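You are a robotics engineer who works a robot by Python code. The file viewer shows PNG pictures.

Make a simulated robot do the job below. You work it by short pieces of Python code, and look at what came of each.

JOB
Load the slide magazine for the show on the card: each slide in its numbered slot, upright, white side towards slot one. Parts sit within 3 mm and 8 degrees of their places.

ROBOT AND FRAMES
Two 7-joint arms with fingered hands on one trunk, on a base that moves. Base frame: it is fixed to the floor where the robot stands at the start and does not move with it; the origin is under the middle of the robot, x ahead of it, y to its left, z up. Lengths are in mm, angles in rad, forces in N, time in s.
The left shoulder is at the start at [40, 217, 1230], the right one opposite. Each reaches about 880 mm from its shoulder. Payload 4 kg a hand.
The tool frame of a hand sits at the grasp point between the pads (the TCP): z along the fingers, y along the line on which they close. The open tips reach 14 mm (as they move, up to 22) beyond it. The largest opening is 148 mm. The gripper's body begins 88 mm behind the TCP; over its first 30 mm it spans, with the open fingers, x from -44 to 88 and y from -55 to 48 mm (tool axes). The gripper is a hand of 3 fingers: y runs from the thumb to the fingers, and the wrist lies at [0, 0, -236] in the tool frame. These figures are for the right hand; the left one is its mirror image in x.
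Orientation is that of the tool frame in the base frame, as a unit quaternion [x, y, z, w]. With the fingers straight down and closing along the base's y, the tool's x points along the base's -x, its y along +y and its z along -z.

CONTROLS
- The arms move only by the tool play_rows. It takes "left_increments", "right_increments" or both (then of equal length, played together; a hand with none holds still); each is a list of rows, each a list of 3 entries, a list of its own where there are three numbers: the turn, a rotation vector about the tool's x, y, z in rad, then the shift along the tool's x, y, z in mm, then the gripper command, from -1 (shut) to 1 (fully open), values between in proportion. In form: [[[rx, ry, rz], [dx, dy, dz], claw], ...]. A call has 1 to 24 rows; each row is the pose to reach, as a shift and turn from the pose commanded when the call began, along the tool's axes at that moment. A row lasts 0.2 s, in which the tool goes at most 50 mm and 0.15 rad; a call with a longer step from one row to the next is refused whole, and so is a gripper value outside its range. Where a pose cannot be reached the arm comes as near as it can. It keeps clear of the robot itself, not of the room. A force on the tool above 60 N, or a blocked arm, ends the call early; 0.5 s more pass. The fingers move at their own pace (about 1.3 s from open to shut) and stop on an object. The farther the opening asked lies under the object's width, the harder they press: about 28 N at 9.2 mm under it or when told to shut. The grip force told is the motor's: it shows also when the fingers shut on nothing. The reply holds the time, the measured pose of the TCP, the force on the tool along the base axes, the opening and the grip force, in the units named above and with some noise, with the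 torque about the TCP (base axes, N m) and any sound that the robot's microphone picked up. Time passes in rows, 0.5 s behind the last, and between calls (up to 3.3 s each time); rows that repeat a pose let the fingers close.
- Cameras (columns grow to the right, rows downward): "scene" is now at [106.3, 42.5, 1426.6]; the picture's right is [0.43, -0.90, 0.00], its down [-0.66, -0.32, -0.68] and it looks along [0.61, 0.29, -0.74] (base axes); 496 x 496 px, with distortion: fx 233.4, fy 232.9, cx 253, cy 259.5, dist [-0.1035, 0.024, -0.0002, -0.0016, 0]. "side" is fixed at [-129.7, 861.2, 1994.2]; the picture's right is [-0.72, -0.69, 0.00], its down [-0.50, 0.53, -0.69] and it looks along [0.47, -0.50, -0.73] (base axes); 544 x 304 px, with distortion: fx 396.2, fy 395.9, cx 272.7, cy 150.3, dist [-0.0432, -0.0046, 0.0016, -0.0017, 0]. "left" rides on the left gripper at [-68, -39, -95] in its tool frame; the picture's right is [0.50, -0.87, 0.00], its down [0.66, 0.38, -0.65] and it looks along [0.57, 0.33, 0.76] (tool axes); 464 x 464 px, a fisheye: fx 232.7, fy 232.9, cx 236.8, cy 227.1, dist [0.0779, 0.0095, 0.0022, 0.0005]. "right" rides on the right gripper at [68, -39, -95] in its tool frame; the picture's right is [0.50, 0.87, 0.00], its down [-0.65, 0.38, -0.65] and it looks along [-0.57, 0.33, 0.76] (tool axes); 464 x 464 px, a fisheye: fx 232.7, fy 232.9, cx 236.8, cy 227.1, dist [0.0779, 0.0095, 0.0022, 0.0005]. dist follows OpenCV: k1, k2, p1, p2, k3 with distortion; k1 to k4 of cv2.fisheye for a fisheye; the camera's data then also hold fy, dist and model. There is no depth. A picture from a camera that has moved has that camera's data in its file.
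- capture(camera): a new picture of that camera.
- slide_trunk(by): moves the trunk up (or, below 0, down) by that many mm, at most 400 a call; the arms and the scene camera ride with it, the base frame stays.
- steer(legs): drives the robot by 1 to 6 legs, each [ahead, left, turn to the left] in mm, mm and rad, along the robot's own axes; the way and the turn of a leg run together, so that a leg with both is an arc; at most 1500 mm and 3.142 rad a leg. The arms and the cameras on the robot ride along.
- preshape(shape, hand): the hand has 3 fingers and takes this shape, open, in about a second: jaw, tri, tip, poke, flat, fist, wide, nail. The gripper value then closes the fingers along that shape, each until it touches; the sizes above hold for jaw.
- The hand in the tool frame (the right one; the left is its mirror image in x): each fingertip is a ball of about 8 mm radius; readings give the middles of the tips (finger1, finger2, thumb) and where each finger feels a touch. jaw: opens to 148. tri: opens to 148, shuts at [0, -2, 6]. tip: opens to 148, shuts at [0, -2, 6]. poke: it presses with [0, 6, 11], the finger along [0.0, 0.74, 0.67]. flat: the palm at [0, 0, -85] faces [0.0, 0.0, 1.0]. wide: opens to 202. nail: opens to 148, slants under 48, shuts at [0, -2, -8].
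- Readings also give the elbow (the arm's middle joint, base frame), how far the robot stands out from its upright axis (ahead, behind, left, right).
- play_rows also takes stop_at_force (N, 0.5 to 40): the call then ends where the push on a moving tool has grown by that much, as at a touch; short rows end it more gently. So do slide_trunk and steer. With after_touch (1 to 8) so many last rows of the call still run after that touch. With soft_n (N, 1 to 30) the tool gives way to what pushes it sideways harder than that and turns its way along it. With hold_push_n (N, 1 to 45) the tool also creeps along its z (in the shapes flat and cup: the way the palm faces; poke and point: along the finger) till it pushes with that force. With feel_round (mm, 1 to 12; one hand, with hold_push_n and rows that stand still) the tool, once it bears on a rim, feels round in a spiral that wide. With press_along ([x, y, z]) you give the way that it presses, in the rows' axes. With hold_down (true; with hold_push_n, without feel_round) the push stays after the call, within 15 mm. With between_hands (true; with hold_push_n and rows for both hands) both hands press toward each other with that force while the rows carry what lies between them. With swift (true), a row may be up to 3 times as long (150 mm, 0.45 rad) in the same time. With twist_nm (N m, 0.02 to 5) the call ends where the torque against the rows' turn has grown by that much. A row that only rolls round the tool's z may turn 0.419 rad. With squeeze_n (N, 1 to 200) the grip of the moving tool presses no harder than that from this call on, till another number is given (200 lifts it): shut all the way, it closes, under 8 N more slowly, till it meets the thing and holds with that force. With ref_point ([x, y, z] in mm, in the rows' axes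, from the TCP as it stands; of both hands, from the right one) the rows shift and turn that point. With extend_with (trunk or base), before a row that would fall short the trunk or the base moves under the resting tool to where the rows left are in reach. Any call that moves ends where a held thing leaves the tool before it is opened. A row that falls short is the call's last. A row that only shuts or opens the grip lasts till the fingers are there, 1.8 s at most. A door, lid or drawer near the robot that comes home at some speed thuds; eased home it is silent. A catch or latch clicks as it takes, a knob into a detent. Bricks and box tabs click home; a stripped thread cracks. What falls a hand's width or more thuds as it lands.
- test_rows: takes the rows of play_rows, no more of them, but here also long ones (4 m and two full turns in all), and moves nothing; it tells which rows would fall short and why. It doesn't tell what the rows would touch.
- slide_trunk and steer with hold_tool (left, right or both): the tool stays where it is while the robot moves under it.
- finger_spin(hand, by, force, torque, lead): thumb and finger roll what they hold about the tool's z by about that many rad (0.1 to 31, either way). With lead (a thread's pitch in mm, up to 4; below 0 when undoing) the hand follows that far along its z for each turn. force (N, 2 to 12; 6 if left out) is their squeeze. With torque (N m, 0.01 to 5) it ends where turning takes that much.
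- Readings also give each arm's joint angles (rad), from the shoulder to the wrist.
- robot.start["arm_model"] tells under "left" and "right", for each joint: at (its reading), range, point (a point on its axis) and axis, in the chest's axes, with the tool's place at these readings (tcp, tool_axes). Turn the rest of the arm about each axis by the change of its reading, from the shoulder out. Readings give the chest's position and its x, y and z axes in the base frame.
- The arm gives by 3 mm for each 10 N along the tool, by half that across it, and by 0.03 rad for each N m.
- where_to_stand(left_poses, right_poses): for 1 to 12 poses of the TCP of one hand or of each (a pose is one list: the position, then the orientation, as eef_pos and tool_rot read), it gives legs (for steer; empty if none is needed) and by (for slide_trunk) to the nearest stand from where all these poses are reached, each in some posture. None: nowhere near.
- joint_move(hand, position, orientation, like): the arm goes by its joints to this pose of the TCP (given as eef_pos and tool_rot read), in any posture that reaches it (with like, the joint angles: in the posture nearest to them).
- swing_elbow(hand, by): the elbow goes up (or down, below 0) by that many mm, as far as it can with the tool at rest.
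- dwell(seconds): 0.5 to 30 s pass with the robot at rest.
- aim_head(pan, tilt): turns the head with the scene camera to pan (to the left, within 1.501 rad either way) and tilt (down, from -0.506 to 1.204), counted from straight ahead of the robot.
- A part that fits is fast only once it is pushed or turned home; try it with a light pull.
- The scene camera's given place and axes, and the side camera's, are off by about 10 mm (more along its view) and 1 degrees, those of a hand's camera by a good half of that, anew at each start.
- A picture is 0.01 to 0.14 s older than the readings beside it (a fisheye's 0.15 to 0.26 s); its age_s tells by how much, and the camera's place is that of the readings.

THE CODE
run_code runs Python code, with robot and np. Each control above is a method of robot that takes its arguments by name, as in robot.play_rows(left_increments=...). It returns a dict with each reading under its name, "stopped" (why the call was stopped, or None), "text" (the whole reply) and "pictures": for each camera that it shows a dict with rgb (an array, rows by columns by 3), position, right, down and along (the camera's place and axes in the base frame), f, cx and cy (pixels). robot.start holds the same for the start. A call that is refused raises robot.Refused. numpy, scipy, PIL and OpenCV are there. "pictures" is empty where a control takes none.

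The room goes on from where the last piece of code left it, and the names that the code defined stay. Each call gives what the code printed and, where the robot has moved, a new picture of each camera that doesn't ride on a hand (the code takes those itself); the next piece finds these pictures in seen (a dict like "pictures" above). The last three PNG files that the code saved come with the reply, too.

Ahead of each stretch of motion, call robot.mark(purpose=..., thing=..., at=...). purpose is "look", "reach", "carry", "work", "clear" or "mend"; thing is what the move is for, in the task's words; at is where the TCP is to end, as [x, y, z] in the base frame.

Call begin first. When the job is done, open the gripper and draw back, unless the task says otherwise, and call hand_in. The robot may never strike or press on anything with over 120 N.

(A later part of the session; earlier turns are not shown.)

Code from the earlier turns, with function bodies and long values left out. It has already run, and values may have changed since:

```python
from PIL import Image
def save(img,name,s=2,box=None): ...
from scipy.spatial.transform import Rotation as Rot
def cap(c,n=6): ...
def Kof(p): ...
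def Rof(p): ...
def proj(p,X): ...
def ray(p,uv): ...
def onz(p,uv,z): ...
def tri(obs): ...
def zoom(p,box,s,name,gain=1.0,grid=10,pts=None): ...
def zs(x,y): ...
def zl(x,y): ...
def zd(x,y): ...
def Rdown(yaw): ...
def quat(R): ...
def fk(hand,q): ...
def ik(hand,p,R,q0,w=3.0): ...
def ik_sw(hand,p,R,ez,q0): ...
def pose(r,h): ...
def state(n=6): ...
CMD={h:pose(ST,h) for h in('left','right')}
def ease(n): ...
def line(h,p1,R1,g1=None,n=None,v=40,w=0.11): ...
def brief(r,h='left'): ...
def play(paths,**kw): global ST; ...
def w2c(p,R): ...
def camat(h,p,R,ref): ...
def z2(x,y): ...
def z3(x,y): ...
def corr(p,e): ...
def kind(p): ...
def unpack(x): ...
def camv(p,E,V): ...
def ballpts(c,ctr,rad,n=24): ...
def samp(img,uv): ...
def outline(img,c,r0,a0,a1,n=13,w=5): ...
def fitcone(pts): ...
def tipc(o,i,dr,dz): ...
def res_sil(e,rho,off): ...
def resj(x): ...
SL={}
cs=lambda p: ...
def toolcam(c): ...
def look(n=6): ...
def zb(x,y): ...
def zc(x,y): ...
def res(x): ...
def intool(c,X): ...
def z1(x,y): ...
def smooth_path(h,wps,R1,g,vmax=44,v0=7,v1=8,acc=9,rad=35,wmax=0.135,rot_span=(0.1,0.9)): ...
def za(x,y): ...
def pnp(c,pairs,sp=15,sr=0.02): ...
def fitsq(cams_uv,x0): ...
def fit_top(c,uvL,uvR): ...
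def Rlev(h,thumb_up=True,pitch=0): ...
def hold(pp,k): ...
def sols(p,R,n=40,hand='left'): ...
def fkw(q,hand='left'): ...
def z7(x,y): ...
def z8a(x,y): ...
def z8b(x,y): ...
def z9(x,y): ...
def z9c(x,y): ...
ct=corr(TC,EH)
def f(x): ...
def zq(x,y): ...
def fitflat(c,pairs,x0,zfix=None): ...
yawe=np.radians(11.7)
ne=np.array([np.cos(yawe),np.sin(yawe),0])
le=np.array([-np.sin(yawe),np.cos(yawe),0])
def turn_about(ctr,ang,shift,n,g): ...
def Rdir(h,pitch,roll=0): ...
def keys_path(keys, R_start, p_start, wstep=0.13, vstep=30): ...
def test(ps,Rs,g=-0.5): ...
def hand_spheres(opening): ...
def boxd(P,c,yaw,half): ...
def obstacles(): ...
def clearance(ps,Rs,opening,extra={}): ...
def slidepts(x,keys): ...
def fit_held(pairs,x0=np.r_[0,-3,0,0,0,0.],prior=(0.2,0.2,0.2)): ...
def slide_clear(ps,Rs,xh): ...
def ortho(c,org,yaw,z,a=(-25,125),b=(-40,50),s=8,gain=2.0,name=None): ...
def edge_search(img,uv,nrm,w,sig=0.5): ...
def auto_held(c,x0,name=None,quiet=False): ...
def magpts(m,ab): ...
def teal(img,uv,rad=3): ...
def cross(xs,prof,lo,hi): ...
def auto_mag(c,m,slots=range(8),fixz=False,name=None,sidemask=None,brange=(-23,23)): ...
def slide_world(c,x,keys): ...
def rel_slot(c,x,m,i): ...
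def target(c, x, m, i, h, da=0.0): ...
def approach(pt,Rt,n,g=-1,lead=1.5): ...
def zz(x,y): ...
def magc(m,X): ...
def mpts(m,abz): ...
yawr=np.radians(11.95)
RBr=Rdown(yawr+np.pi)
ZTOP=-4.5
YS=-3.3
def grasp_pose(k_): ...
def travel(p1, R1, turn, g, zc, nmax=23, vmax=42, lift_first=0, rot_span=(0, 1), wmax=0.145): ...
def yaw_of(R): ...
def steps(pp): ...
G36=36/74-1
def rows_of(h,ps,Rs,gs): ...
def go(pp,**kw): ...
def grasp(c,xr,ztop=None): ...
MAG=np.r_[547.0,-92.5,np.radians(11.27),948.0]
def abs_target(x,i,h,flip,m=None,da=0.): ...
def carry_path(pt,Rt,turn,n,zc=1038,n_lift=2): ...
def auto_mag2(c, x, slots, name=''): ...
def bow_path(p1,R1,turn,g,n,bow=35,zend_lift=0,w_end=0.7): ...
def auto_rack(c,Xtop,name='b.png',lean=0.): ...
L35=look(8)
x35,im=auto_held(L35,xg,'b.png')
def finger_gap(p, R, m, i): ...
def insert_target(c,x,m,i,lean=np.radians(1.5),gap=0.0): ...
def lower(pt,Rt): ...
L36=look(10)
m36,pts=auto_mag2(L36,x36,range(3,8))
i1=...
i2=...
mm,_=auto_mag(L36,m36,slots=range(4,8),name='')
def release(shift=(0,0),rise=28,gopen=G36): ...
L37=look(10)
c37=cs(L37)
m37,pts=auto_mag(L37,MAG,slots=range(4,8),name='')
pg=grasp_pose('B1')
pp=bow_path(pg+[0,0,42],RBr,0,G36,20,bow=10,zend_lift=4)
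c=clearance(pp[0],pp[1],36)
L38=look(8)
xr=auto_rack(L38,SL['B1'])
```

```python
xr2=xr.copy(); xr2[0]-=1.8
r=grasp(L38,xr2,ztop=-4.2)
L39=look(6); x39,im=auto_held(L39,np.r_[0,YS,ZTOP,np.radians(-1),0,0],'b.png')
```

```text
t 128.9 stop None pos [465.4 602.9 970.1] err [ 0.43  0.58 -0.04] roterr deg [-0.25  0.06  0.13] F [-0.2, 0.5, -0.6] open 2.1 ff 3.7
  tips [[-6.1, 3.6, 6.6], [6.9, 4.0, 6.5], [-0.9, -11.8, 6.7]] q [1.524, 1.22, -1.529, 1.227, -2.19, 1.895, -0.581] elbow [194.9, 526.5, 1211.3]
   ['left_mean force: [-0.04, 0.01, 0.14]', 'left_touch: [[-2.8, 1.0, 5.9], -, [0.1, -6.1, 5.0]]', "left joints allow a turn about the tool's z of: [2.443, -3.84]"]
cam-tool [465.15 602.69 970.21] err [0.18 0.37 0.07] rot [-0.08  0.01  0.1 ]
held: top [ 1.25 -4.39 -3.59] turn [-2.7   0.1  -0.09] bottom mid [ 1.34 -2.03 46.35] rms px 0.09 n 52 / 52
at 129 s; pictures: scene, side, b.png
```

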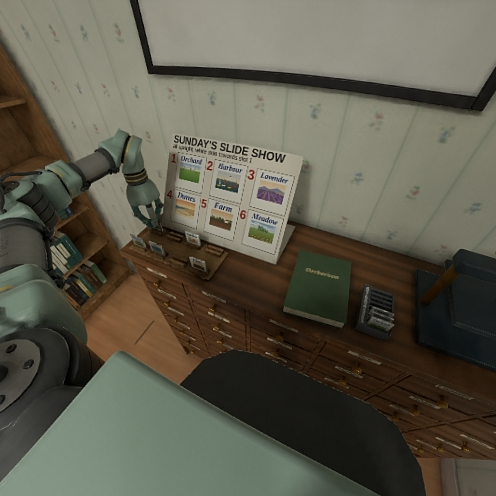

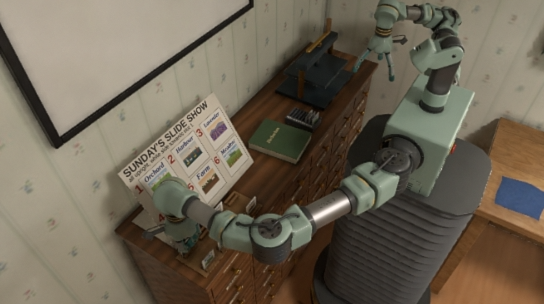

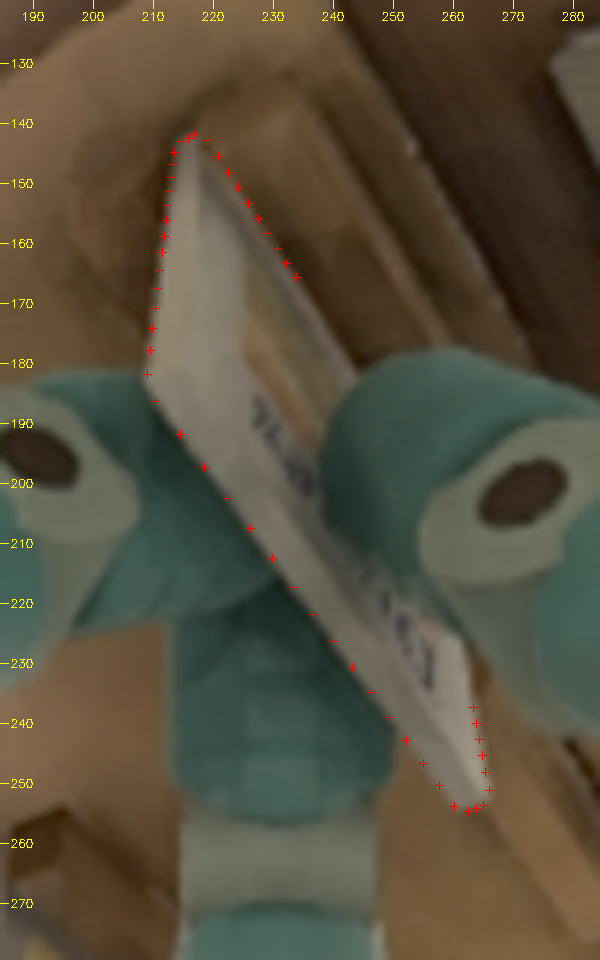

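```python
xg=np.r_[1.2,-4,-4.3,np.radians(-2.5),0,0]
robot.mark(purpose='carry',thing='Dunes slide to slot 4',at=abs_target(xg,3,-2,False)[0].tolist())
p0,R0=CMD['left']
ps=[p0+[0,0,z] for z in (4,13,27,41,50)]
r=go((ps,[R0]*5,[-1]*5))
L40=cap('left',5); x40=auto_held(L40,xg)
assert not r['stopped'] and x40[2]<-3.0
pt,Rt=abs_target(x40,3,42,False)
turn=-((yaw_of(CMD['left'][1])-yaw_of(Rt))%(2*np.pi))
ps,Rs,gs=bow_path(pt,Rt,turn,-1,24,bow=12)
z0=CMD['left'][0][2]
ps=[np.r_[p[:2],z0+(pt[2]-z0)*min(1,(i+1)/3)] for i,p in enumerate(ps)]
RACK=['B3','F1','F2','F4']
pp=(ps,Rs,gs); c=clearance(ps,Rs,3); sc=slide_clear(ps,Rs,x40); print(np.degrees(turn),steps(pp),c,sc)
assert min([v[0] for v in list(c.values())+list(sc.values())]+[99])>10
r=go(pp)
L41=look(8); x41,im=auto_held(L41,x40,'b.png')
m41,pts=auto_mag2(L41,x41,range(4,8)); print(rel_slot(L41,x41,m41,3))
zoom(L41,(90,40,340,260),4,'a.png',1.9,10,pts)
```

```text
t 130.5 stop None pos [ 465.1  602.2 1019.3] err [ 0.13 -0.12 -0.84] roterr deg [-0.25  0.06  0.13] F [-0.3, 0.6, 0.3] open 2.1 ff 4.2
  tips [[-6.1, 3.6, 6.6], [6.9, 4.0, 6.5], [0.5, -11.3, 6.4]] q [1.656, 1.216, -1.559, 1.22, -2.258, 2.047, -0.663] elbow [193.8, 522.1, 1232.0]
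   ['left_touch: [-, -, [-0.2, -5.1, 5.9]]', "left joints allow a turn about the tool's z of: [2.443, -3.84]"]
held: top [ 1.11 -4.09 -3.84] turn [-1.48  0.89 -0.37] bottom mid [ 1.89 -2.8  46.13] rms px 0.09 n 52 / 52
-180.58836600171674 (24, np.float64(33.3), np.float64(0.134)) {} {'book': (38, 15), 'B3': (16, 5), 'F4': (41, 7)}
t 136.8 stop None pos [ 591.7  -86.1 1036.1] err [-0.63 -1.41  0.03] roterr deg [-0.11  0.06 -0.03] F [0.1, 0.4, -0.6] open 2.1 ff 4.0
  tips [[-5.0, 4.5, 6.3], [6.9, 4.0, 6.5], [0.5, -11.3, 6.4]] q [1.761, -0.099, -1.658, 1.29, -1.906, 1.822, -2.33] elbow [463.0, 168.1, 1281.7]
   ['left_touch: [-, -, [-0.3, -5.0, 5.4]]', "left joints allow a turn about the tool's z of: [0.698, -5.76]"]
cam-tool [ 591.44  -87.91 1036.4 ] err [-0.89 -3.23  0.33] rot [-0.12  0.06 -0.07]
held: top [ 1.05 -3.99 -3.66] turn [-1.27  0.88 -0.4 ] bottom mid [ 1.83 -2.88 46.33] rms px 0.1 n 52 / 52
mag [545.87 -93.51] yaw 11.37 z 948.24 n 43 26 med 0.1
[[ -0.42 -27.44  41.95]
 [ -0.29  22.56  41.85]
 [ -0.09  -2.34  91.9 ]]
at 137 s; pictures: scene, side, b.png, a.png
```

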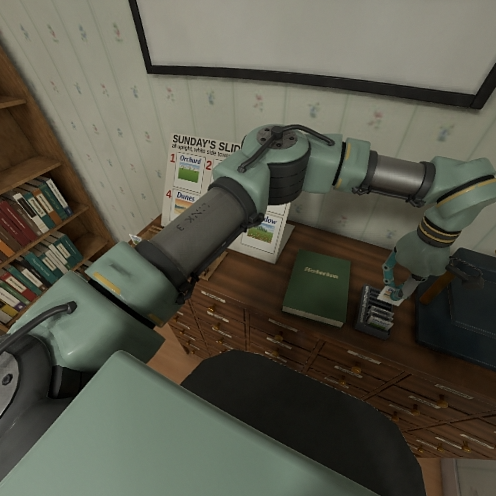

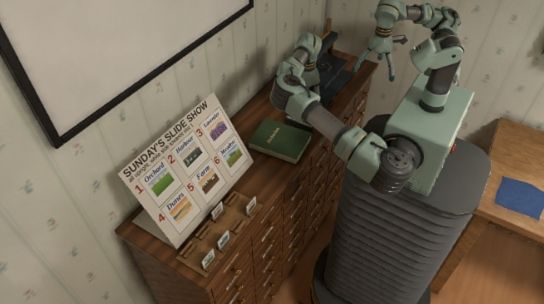

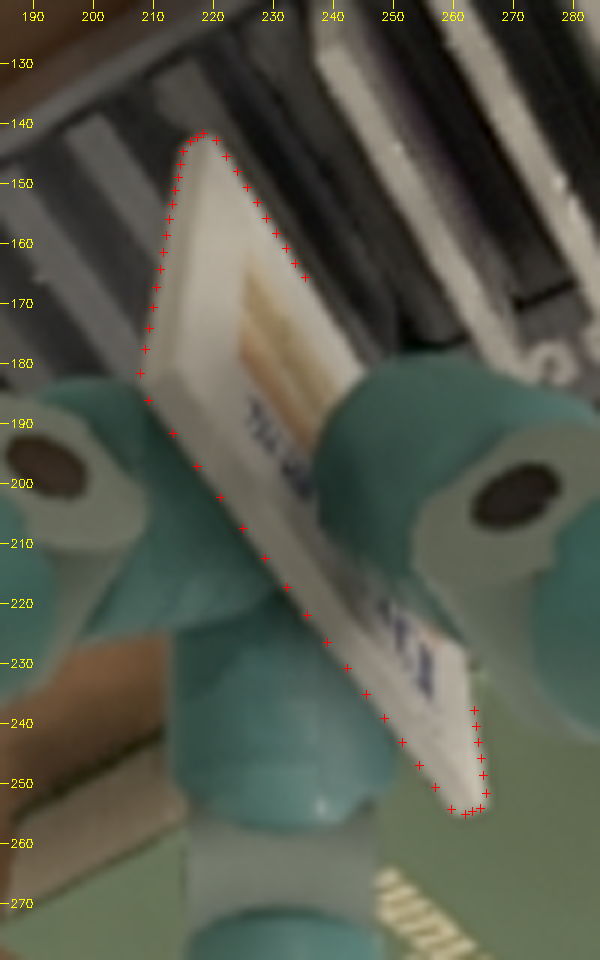

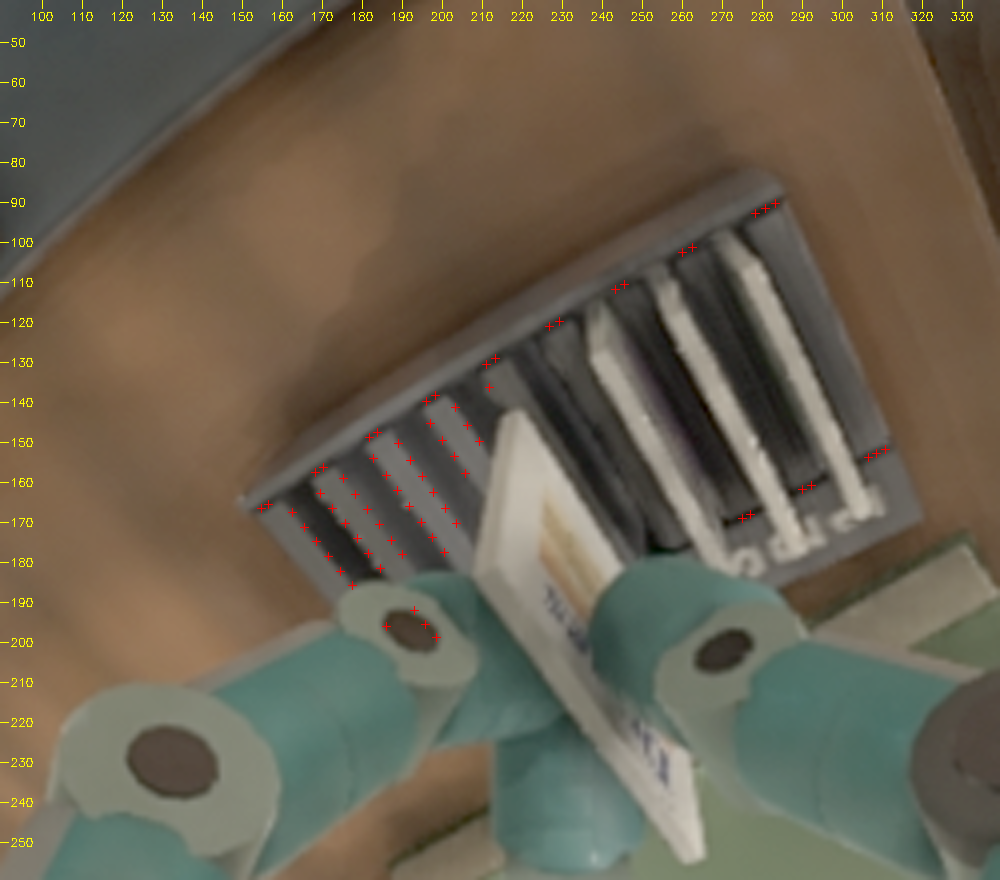

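```python
def insert_abs(x,i,flip,lean=np.radians(1.5),gap=0.3,bias=(0,0)):
    m=MAG; l_=np.array([-np.sin(m[2]),np.cos(m[2]),0])
    Rt=Rot.from_rotvec(l_*lean).as_matrix()@Rdown(m[2]+(np.pi if flip else 0))@Rot.from_rotvec(x[3:]).as_matrix().T
    for h in np.arange(-12,6,0.1):
        pt=magpts(m,[14*i+0.2+bias[0],bias[1]])[0]+[0,0,h]-Rt@slidepts(x,[(0,0,1)])[0]
        if magc(m,pt)[0,2]>36 and finger_gap(pt,Rt,m,i-1)>=gap: break
    print('depth in mouth',round(-h,1)); return pt,Rt
pt,Rt=insert_abs(x41,3,False,bias=(-0.4,0)); print(pt,insert_target(L41,x41,m41,3,gap=0.3)[0])
r=lower(pt,Rt)
L42=look(10); x42=auto_held(L42,x41)
m42,pts=auto_mag2(L42,x41,range(4,8)); print(rel_slot(L42,x41,m42,3),'finger gap',finger_gap(*toolcam(L42),m42,2))
zoom(L42,(120,70,330,280),5,'a.png',1.9,10,np.vstack([pts,proj(ct,slidepts(x41,[(a,b,0) for a in(-1,1) for b in(-1,1)]))]))
```

```text
depth in mouth 4.7
depth in mouth 4.8
[593.22 -84.45 989.46] [593.36 -82.07 989.27]
t 138.5 stop None pos [593.6 -84.3 989.5] err [0.38 0.15 0.04] roterr deg [-0.06  0.    0.08] F [0.0, -0.2, 0.3] open 2.1 ff 4.3
  tips [[-5.0, 4.5, 6.3], [6.9, 4.0, 6.5], [0.5, -11.3, 6.4]] q [1.663, -0.098, -1.672, 1.283, -1.96, 1.787, -2.321] elbow [467.3, 169.8, 1247.7]
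   ['left_mean force: [0.0, -0.07, -0.2]', 'left_touch: [-, -, [0.0, -5.7, 5.9]]', "left joints allow a turn about the tool's z of: [0.698, -5.76]"]
cam-tool [592.25 -84.47 990.21] err [-0.97 -0.02  0.75] rot [-0.04  0.06 -0.01]
held: top [ 0.97 -4.   -3.67] turn [-1.68  1.22 -0.47] bottom mid [ 2.04 -2.54 46.29] rms px 0.08 n 51 / 52
mag [545.95 -92.53] yaw 11.26 z 948.53 n 24 27 med 0.15
[[ -0.18 -25.01  -4.46]
 [ -0.18  24.99  -4.48]
 [  1.19   0.01  45.51]] finger gap 0.5897660461909577
at 139 s; pictures: scene, side, a.png
```

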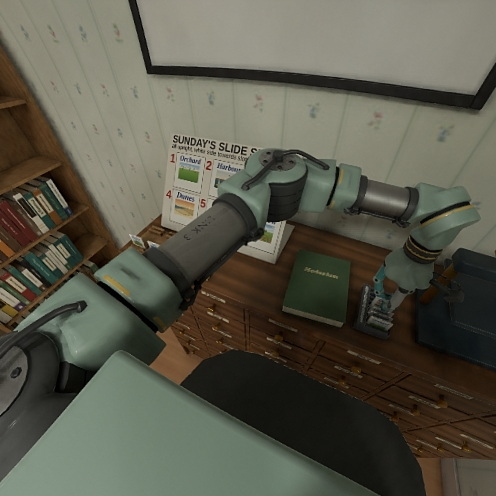

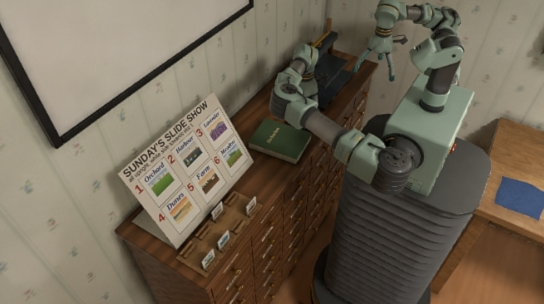

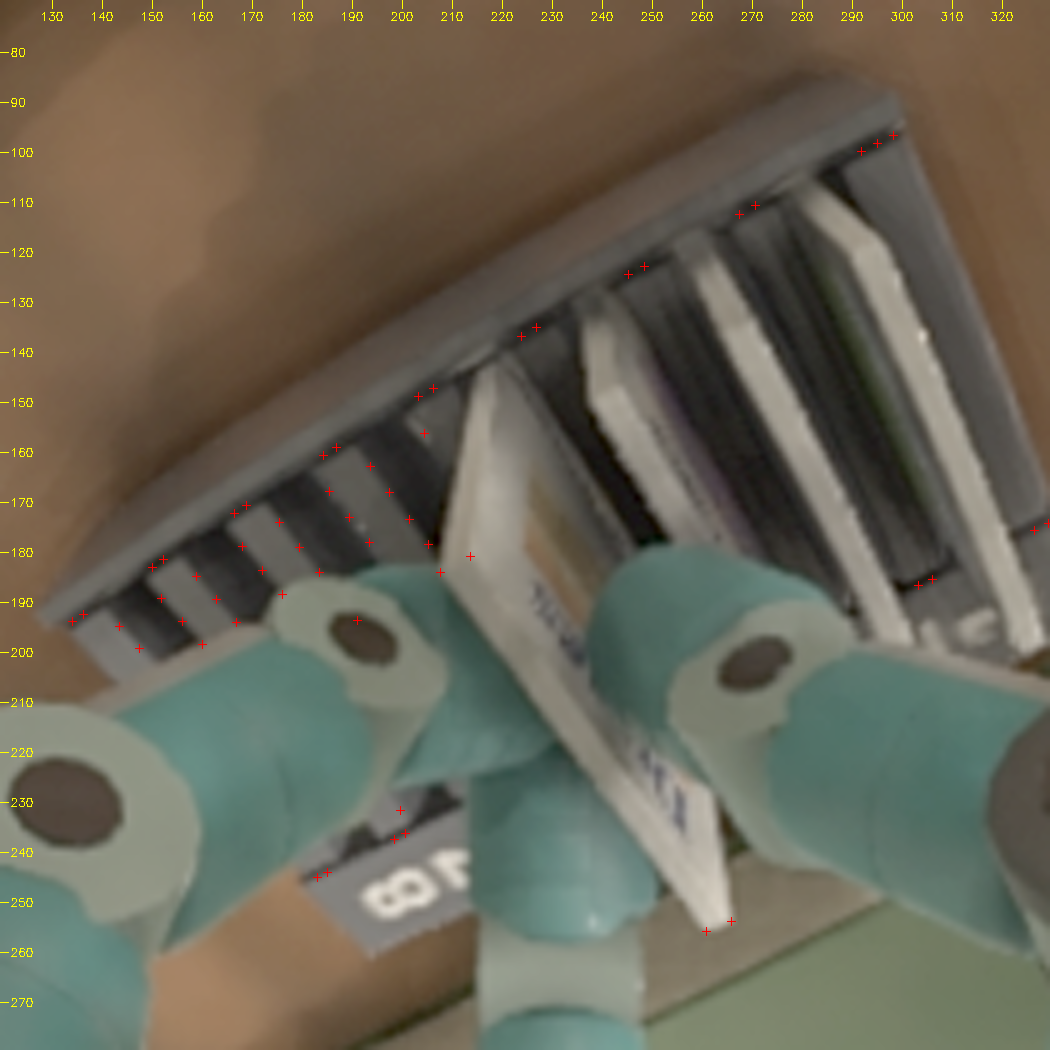

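```python
robot.mark(purpose='clear',thing='Dunes slide in slot 4',at=(CMD['left'][0]+[0,0,28]).tolist())
r=release()
L43=look(10); c43=cs(L43)
m43,pts=auto_mag(L43,MAG,slots=range(5,8),name='',fixz=True)
zoom(L43,(130,70,330,250),6,'a.png',1.9,10,proj(c43,mpts(m43,[(14*i+a,b,25.3) for i in range(4) for a in(-1.5,1.5) for b in(-25,25)])))
_obs=obstacles
def obstacles():
    O=_obs(); O['press beam']=(np.array([694,-160,1080.])-150*le,yawe,np.array([24,152,22.])); O['press platen']=(np.array([593,-202,1010.])+100*ne-110*le,yawe,np.array([102,112,14.]))
    O['press handle']=(np.array([695,-202,1136.])-100*le,yawe,np.array([12,105,12.])); return O
pg=grasp_pose('F4')
turn=(yawr+np.pi-yaw_of(CMD['left'][1]))%(2*np.pi)
pp=bow_path(pg+[0,0,42],RBr,turn,G36,22,bow=10)
print(np.degrees(turn),steps(pp),clearance([CMD['left'][0]]+pp[0],[CMD['left'][1]]+pp[1],36))
```

```text
t 140.7 stop None pos [ 592.3  -83.7 1016.4] err [-0.92  0.75 -1.06] roterr deg [-0.06  0.    0.08] F [-0.7, -0.5, 0.1] open 36.2 ff 0.1
  tips [[-22.0, 13.3, 5.8], [21.4, 12.5, 6.4], [-0.3, -25.4, 5.8]] q [1.714, -0.096, -1.658, 1.281, -1.929, 1.82, -2.342] elbow [464.2, 169.8, 1265.3]
   ["left joints allow a turn about the tool's z of: [0.698, -5.76]"]
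cam-tool [ 591.72  -84.11 1017.64] err [-1.51  0.34  0.19] rot [-0.02  0.04  0.05]
mag [546.52 -92.03] yaw 11.46 z 948.02 n 28 26 med 0.19
181.0918668197419 (22, np.float64(25.5), np.float64(0.147)) {'F4': (20, 18), 'press beam': (43, 0)}
at 141 s; pictures: scene, side, a.png
```

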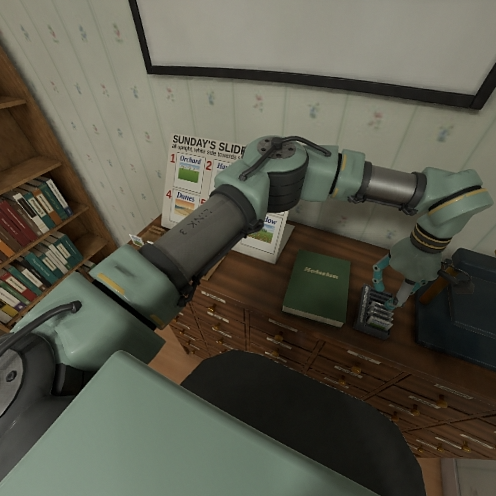

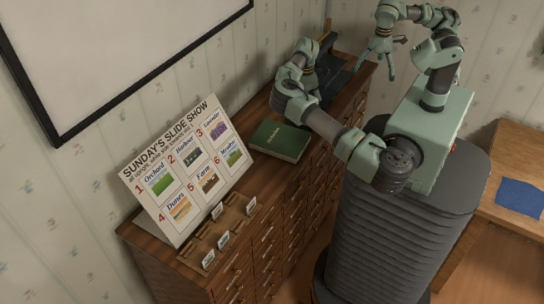

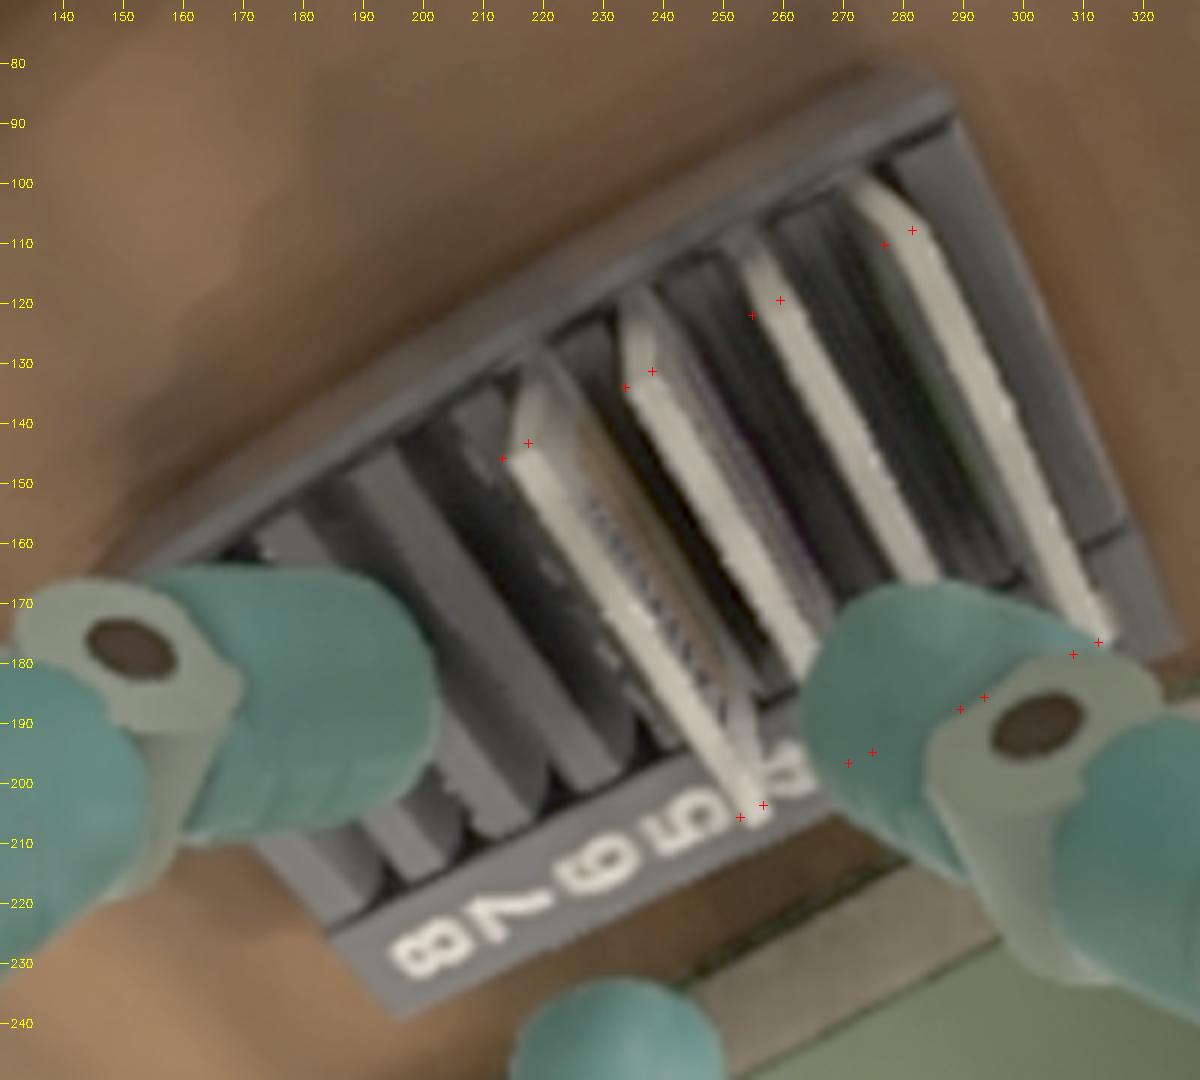

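```python
robot.mark(purpose='reach',thing='Farm slide',at=pg.tolist())
r=go(hold(pp,2))
L44=look(8); xr=auto_rack(L44,SL['F4'])
```

```text
t 146.1 stop None pos [ 431.5  369.1 1011.2] err [0.12 0.96 0.28] roterr deg [ 0.02 -0.16  0.07] F [0.5, 0.4, 0.4] open 36.2 ff 0.0
  tips [[-22.0, 13.3, 5.8], [21.4, 12.5, 6.4], [-0.3, -25.4, 5.8]] q [1.463, 1.204, -1.319, 2.093, -2.265, 2.128, 0.183] elbow [194.6, 524.5, 1209.3]
   ['left_mean force: [-0.1, 0.18, 0.04]', "left joints allow a turn about the tool's z of: [3.316, -3.316]"]
cam-tool [ 430.91  368.79 1011.37] err [-0.47  0.65  0.45] rot [-0.02 -0.15  0.09]
rack slide: top in tool [ 0.56 -3.33 36.69] vs expected [-0.15  0.2  -1.26] turn [ 0.8  -0.09  0.7 ] n 41 / 41 med 0.1
at 146 s; pictures: scene, side, b.png
```

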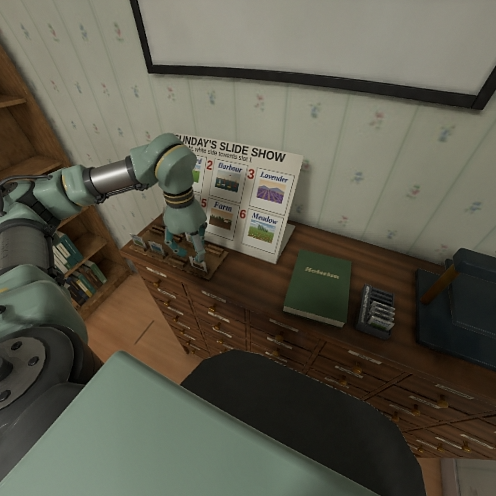

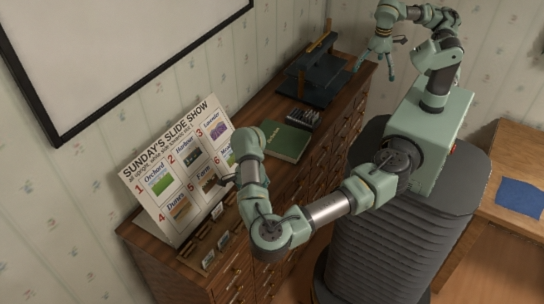

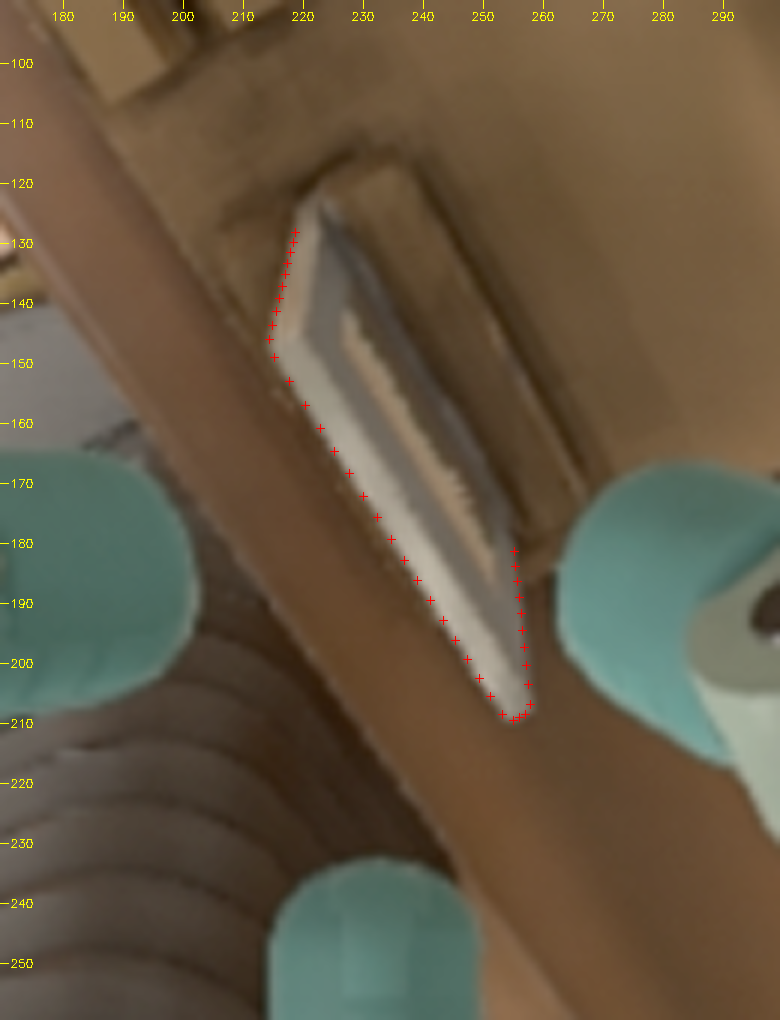

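```python
xr2=xr.copy(); xr2[0]-=1.0; xr2[5]*=0.5
r=grasp(L44,xr2,ztop=-4.7)
L45=look(6); x45,im=auto_held(L45,np.r_[0,YS,ZTOP,np.radians(-1),0,0],'b.png')
```

```text
t 149.0 stop None pos [430.2 367.2 970. ] err [-1.23 -1.36  0.47] roterr deg [-0.09  0.07  0.  ] F [-0.1, 0.7, 0.6] open 3.5 ff 3.8
  tips [[-6.3, 4.5, 6.0], [7.2, 3.9, 5.5], [0.4, -11.6, 6.6]] q [1.354, 1.206, -1.33, 2.1, -2.29, 2.012, 0.236] elbow [195.1, 523.4, 1191.4]
   ['left_mean force: [-0.07, 0.1, 0.06]', 'left_touch: [[-3.3, 0.7, 6.3], [4.3, 1.2, 6.4], [-0.4, -4.8, 6.4]]', "left joints allow a turn about the tool's z of: [3.316, -3.142]"]
cam-tool [430.87 367.24 969.54] err [-0.56 -1.32  0.02] rot [-0.05 -0.06 -0.02]
held: top [-0.12 -2.84 -4.6 ] turn [ 0.35  0.2  -1.08] bottom mid [ 0.06 -3.14 45.4 ] rms px 0.1 n 51 / 52
at 149 s; pictures: scene, side, b.png
```

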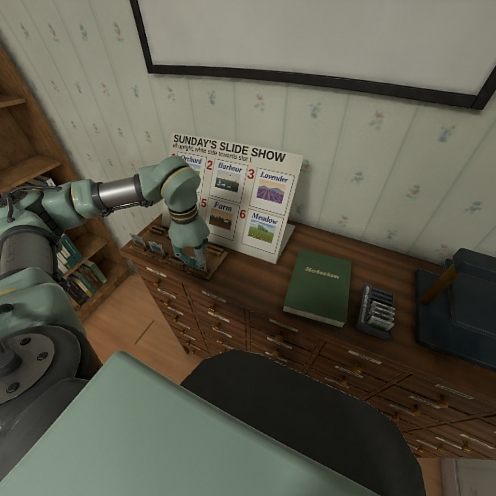

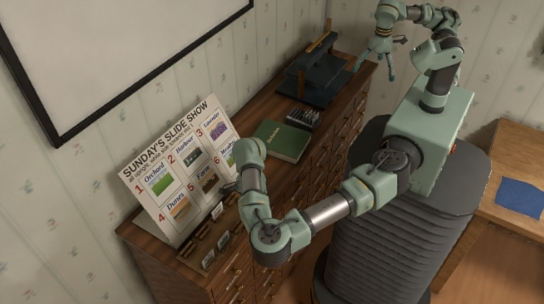

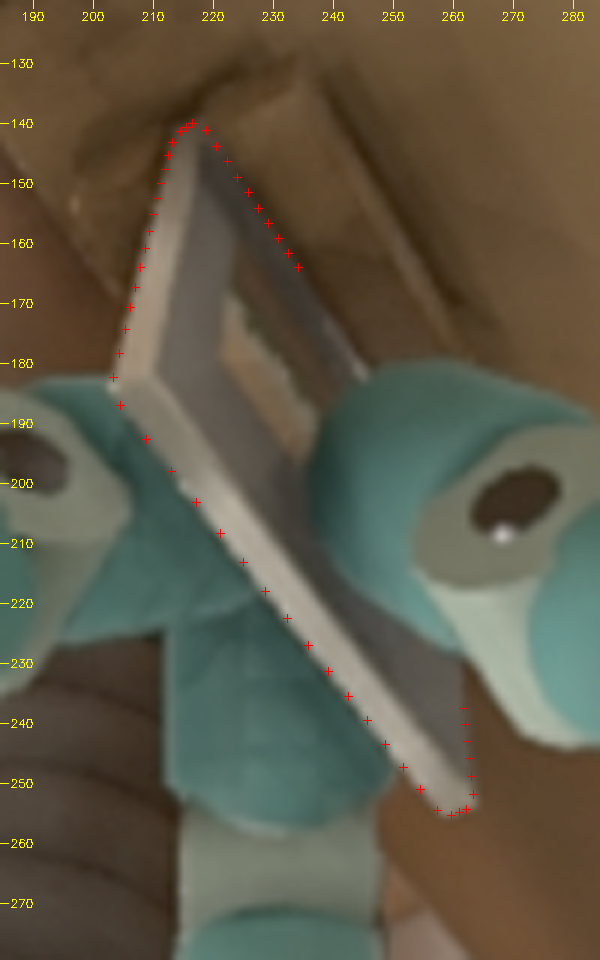

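```python
RACK=['B3','F1','F2']
pt,Rt=abs_target(x45,4,42,True)
print(pt, Rt)
pp=carry_path(pt,Rt,0,22,zc=1036,n_lift=3)
print(steps(pp)); print(np.round(np.array(pp[0]),0))
print(clearance(pp[0],pp[1],3), slide_clear(pp[0],pp[1],x45))
print(robot.test_rows(left_increments=rows_of('left',*hold(pp,1)))['text'].split('\n')[0])
```

```text
[ 599.12  -82.16 1035.41] [[ 0.18 -0.98 -0.01]
 [-0.98 -0.18  0.  ]
 [-0.    0.01 -1.  ]]
(22, np.float64(28.9), np.float64(0.001))
[[ 431.  369.  975.]
 [ 431.  369.  986.]
 [ 431.  369. 1003.]
 [ 433.  364. 1024.]
 [ 442.  339. 1035.]
 [ 452.  312. 1036.]
 [ 462.  285. 1036.]
 [ 473.  258. 1036.]
 [ 483.  231. 1036.]
 [ 493.  204. 1036.]
 [ 503.  177. 1036.]
 [ 513.  150. 1036.]
 [ 523.  123. 1036.]
 [ 533.   96. 1036.]
 [ 543.   68. 1036.]
 [ 553.   41. 1036.]
 [ 563.   14. 1036.]
 [ 573.  -13. 1036.]
 [ 583.  -40. 1035.]
 [ 591.  -62. 1035.]
 [ 597.  -76. 1035.]
 [ 599.  -82. 1035.]]
{'cabinet': (39, 0)} {'cabinet': (11, 0), 'book': (39, 11)}
every row is in reach
at 149 s; pictures: scene, side
```

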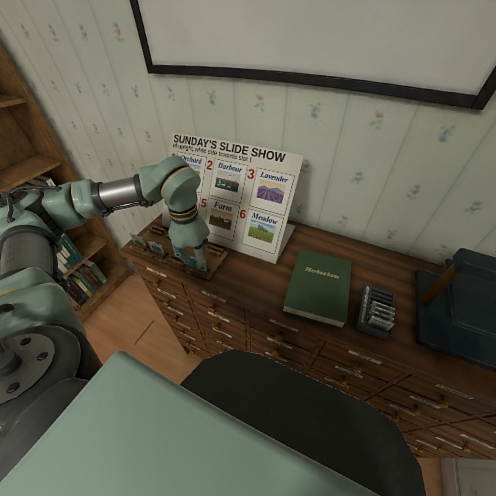

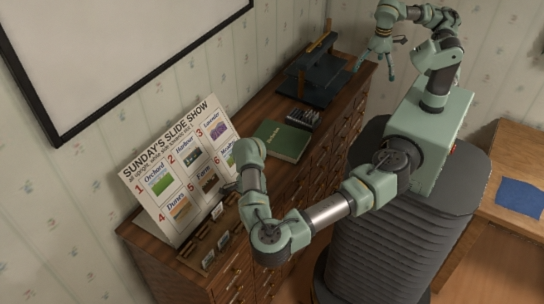

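```python
robot.mark(purpose='carry',thing='Farm slide to slot 5',at=abs_target(x45,4,-2,True)[0].tolist())
r=go(hold(pp,1))
L=look(8); xh,im=auto_held(L,x45,'b.png'); print(xh)
m,pts=auto_mag2(L,xh,range(5,8)); print(m, np.degrees(m[2])); print(rel_slot(L,xh,m,4))
zoom(L,(120,30,380,290),4,'a.png',1.6,10,proj(cs(L),mpts(m,[(14*i+a,b,25.3) for i in range(4) for a in(-1.5,1.5) for b in(-25,25)])))
```

```text
t 154.8 stop None pos [ 598.3  -84.1 1035. ] err [-0.82 -1.94 -0.41] roterr deg [ 0.07  0.05 -0.12] F [-0.4, 0.0, 0.2] open 2.9 ff 3.8
  tips [[-6.5, 4.7, 5.2], [7.2, 3.9, 5.5], [0.4, -11.6, 6.6]] q [1.564, -0.119, -1.37, 1.274, -2.412, 2.199, 0.606] elbow [469.3, 162.3, 1221.7]
   ['left_touch: [[-4.6, 0.8, 6.1], [4.3, -0.2, 6.1], [0.4, -5.3, 5.8]]', "left joints allow a turn about the tool's z of: [3.665, -2.618]"]
cam-tool [ 598.55  -82.54 1034.63] err [-0.57 -0.38 -0.78] rot [-0.06  0.09 -0.19]
held: top [-0.53 -4.11 -5.01] turn [-0.9   0.54 -0.91] bottom mid [-0.04 -3.33 44.98] rms px 0.1 n 52 / 52
[-0.53 -4.11 -5.01 -0.02  0.01 -0.02]
mag [546.45 -92.42] yaw 11.34 z 947.53 n 72 21 med 0.13
[546.45 -92.42   0.2  947.53] 11.338580427194353
[[  0.19  24.54  41.93]
 [ -0.18 -25.46  42.26]
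 [  1.19  -0.14  92.08]]
at 155 s; pictures: scene, side, b.png, a.png
```

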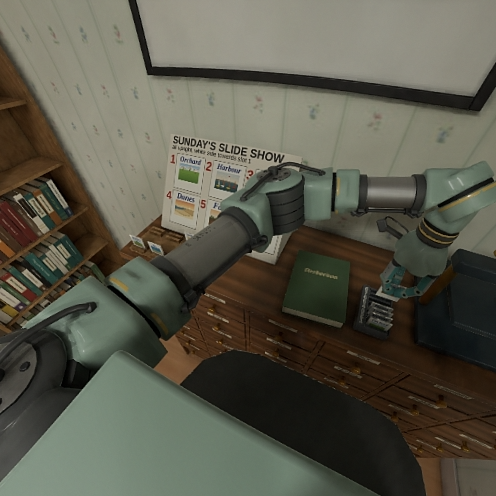

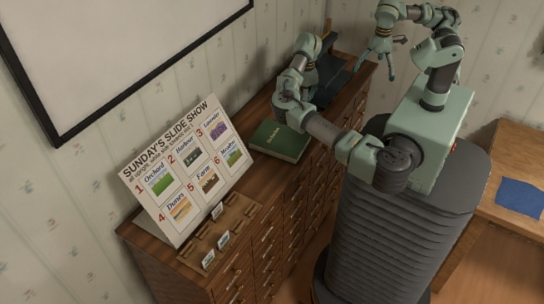

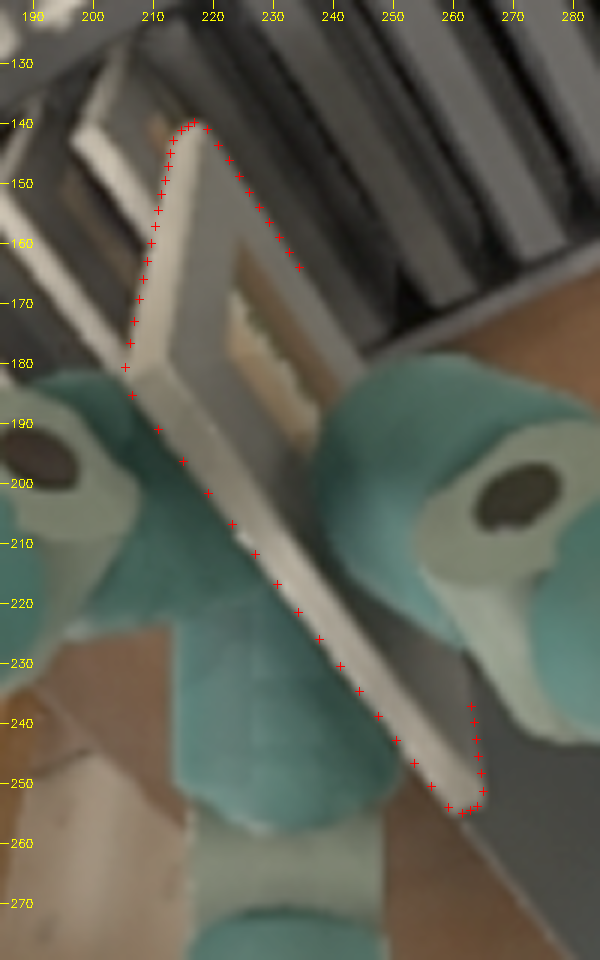

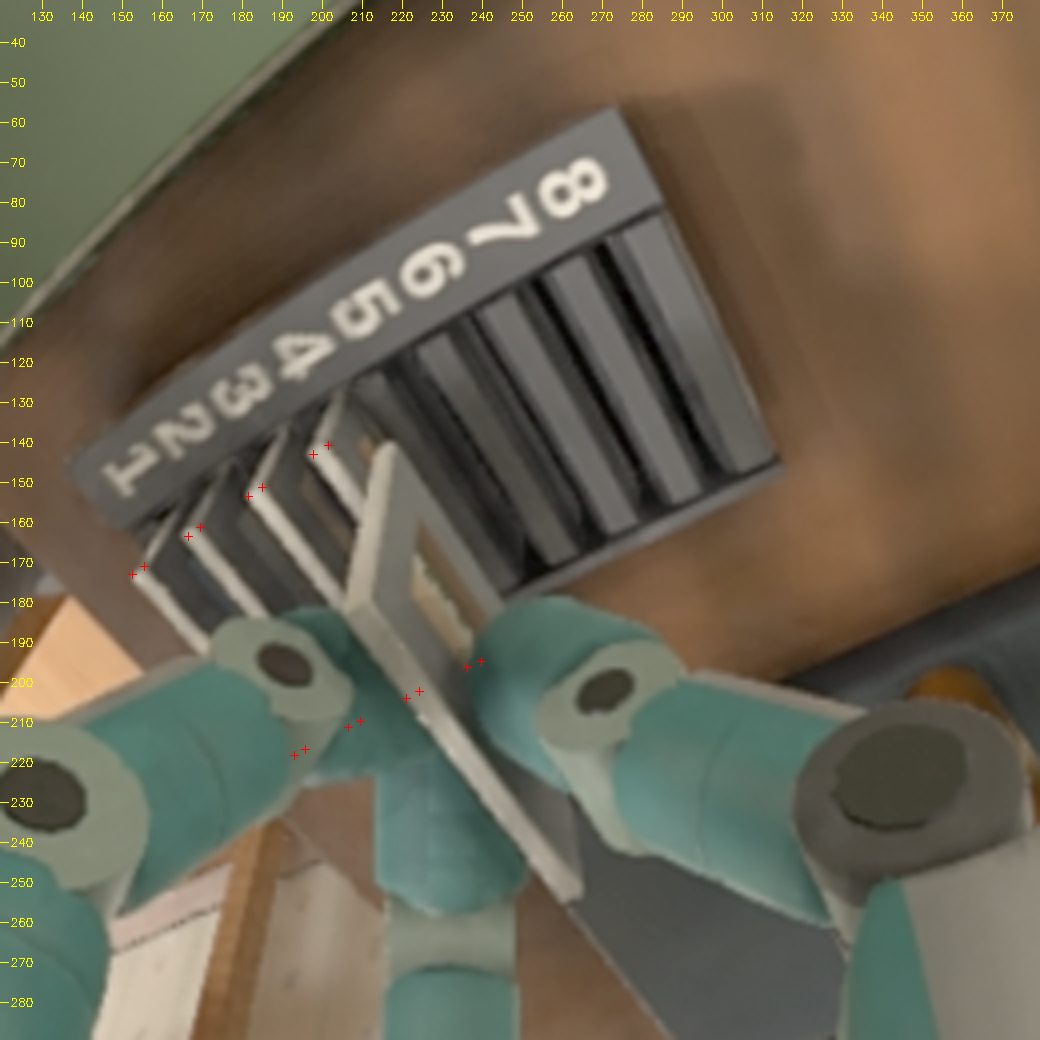

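```python
a1=insert_abs(xh,4,True,bias=(-0.6,-0.3)); a2=insert_target(L,xh,m,4,gap=0.3)
print(a1[0],a2[0],np.degrees(Rot.from_matrix(a1[1]@a2[1].T).as_rotvec()))
pt=(a1[0]+a2[0])/2; pt[2]=max(a1[0][2],a2[0][2]-0.4); Rt=a1[1]
print(pt)
assert np.linalg.norm(a1[0]-a2[0])<2.5
r=lower(pt,Rt)
L=look(10); m,pts=auto_mag2(L,xh,range(5,8)); print(rel_slot(L,xh,m,4))
zoom(L,(150,70,320,270),5,'a.png',1.8,10,proj(cs(L),slide_world(L,xh,[(a,b,c) for a in(-1,1) for b in(-1,1) for c in(0,1)])))
```

```text
depth in mouth 2.6
depth in mouth 2.8
[598.86 -82.89 990.41] [599.39 -81.96 990.53] [-0.07  0.1  -0.25]
[599.12 -82.43 990.41]
t 156.4 stop None pos [597.9 -82.8 990.3] err [-1.22 -0.37 -0.11] roterr deg [ 0.1  -0.07 -0.29] F [0.6, -0.2, -0.2] open 2.9 ff 4.2
  tips [[-6.5, 4.7, 5.2], [7.2, 3.9, 5.5], [0.4, -11.6, 6.6]] q [1.485, -0.117, -1.405, 1.279, -2.438, 2.138, 0.635] elbow [466.6, 164.2, 1194.6]
   ['left_mean force: [0.12, 0.33, -0.28]', 'left_touch: [[-3.0, -0.1, 6.3], [4.1, -0.6, 5.7], [-0.2, -6.5, 6.2]]', "left joints allow a turn about the tool's z of: [3.84, -2.618]"]
cam-tool [597.95 -82.82 990.74] err [-1.17 -0.39  0.33] rot [ 0.06  0.05 -0.25]
mag [545.93 -94.82] yaw 11.62 z 948.27 n 61 17 med 0.22
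[[  0.48  26.72  -2.51]
 [ -0.04 -23.28  -2.57]
 [  1.56   1.65  47.44]]
at 156 s; pictures: scene, side, a.png
```

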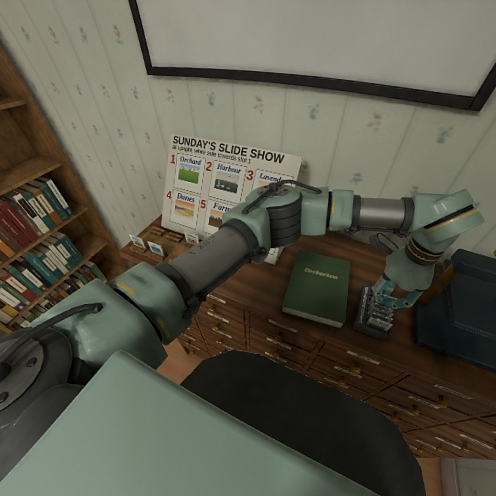

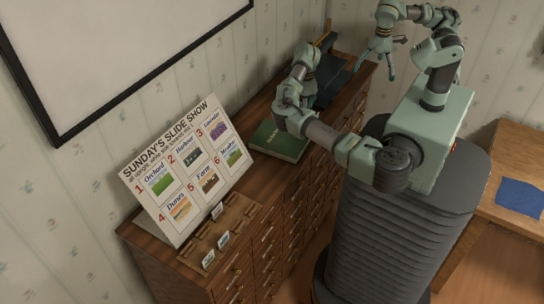

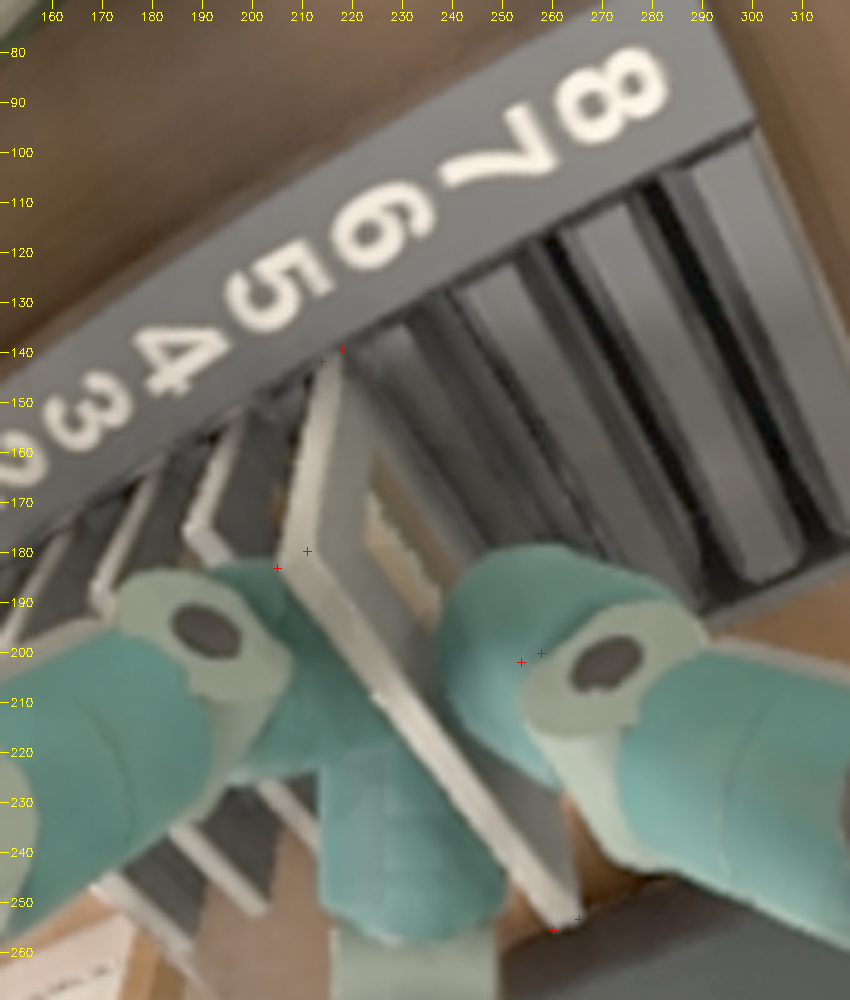

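```python
robot.mark(purpose='clear',thing='Farm slide',at=(CMD['left'][0]+[0,0,28]).tolist())
r=release((0,-0.9))
L=look(10); m,pts=auto_mag(L,MAG,slots=range(5,8),name='',fixz=True)
zoom(L,(140,50,340,260),5,'a.png',1.9,10,proj(cs(L),mpts(m,[(14*i+a,b,25.3) for i in range(5) for a in(-1.5,1.5) for b in(-25,25)])))
```

```text
t 158.9 stop None pos [ 599.7  -82.  1018.7] err [0.4  1.31 0.29] roterr deg [ 0.1  -0.07 -0.29] F [0.7, -1.6, -0.3] open 35.1 ff 0.0
  tips [[-22.9, 13.6, 5.8], [23.6, 13.3, 5.9], [-0.2, -25.5, 6.1]] q [1.529, -0.126, -1.368, 1.262, -2.449, 2.204, 0.592] elbow [468.4, 160.5, 1208.5]
   ["left joints allow a turn about the tool's z of: [3.84, -2.618]"]
cam-tool [ 599.02  -83.78 1018.72] err [-0.28 -0.47  0.31] rot [ 0.07  0.01 -0.33]
mag [546.25 -94.47] yaw 11.03 z 948.01 n 65 12 med 0.22
at 159 s; pictures: scene, side, a.png
```

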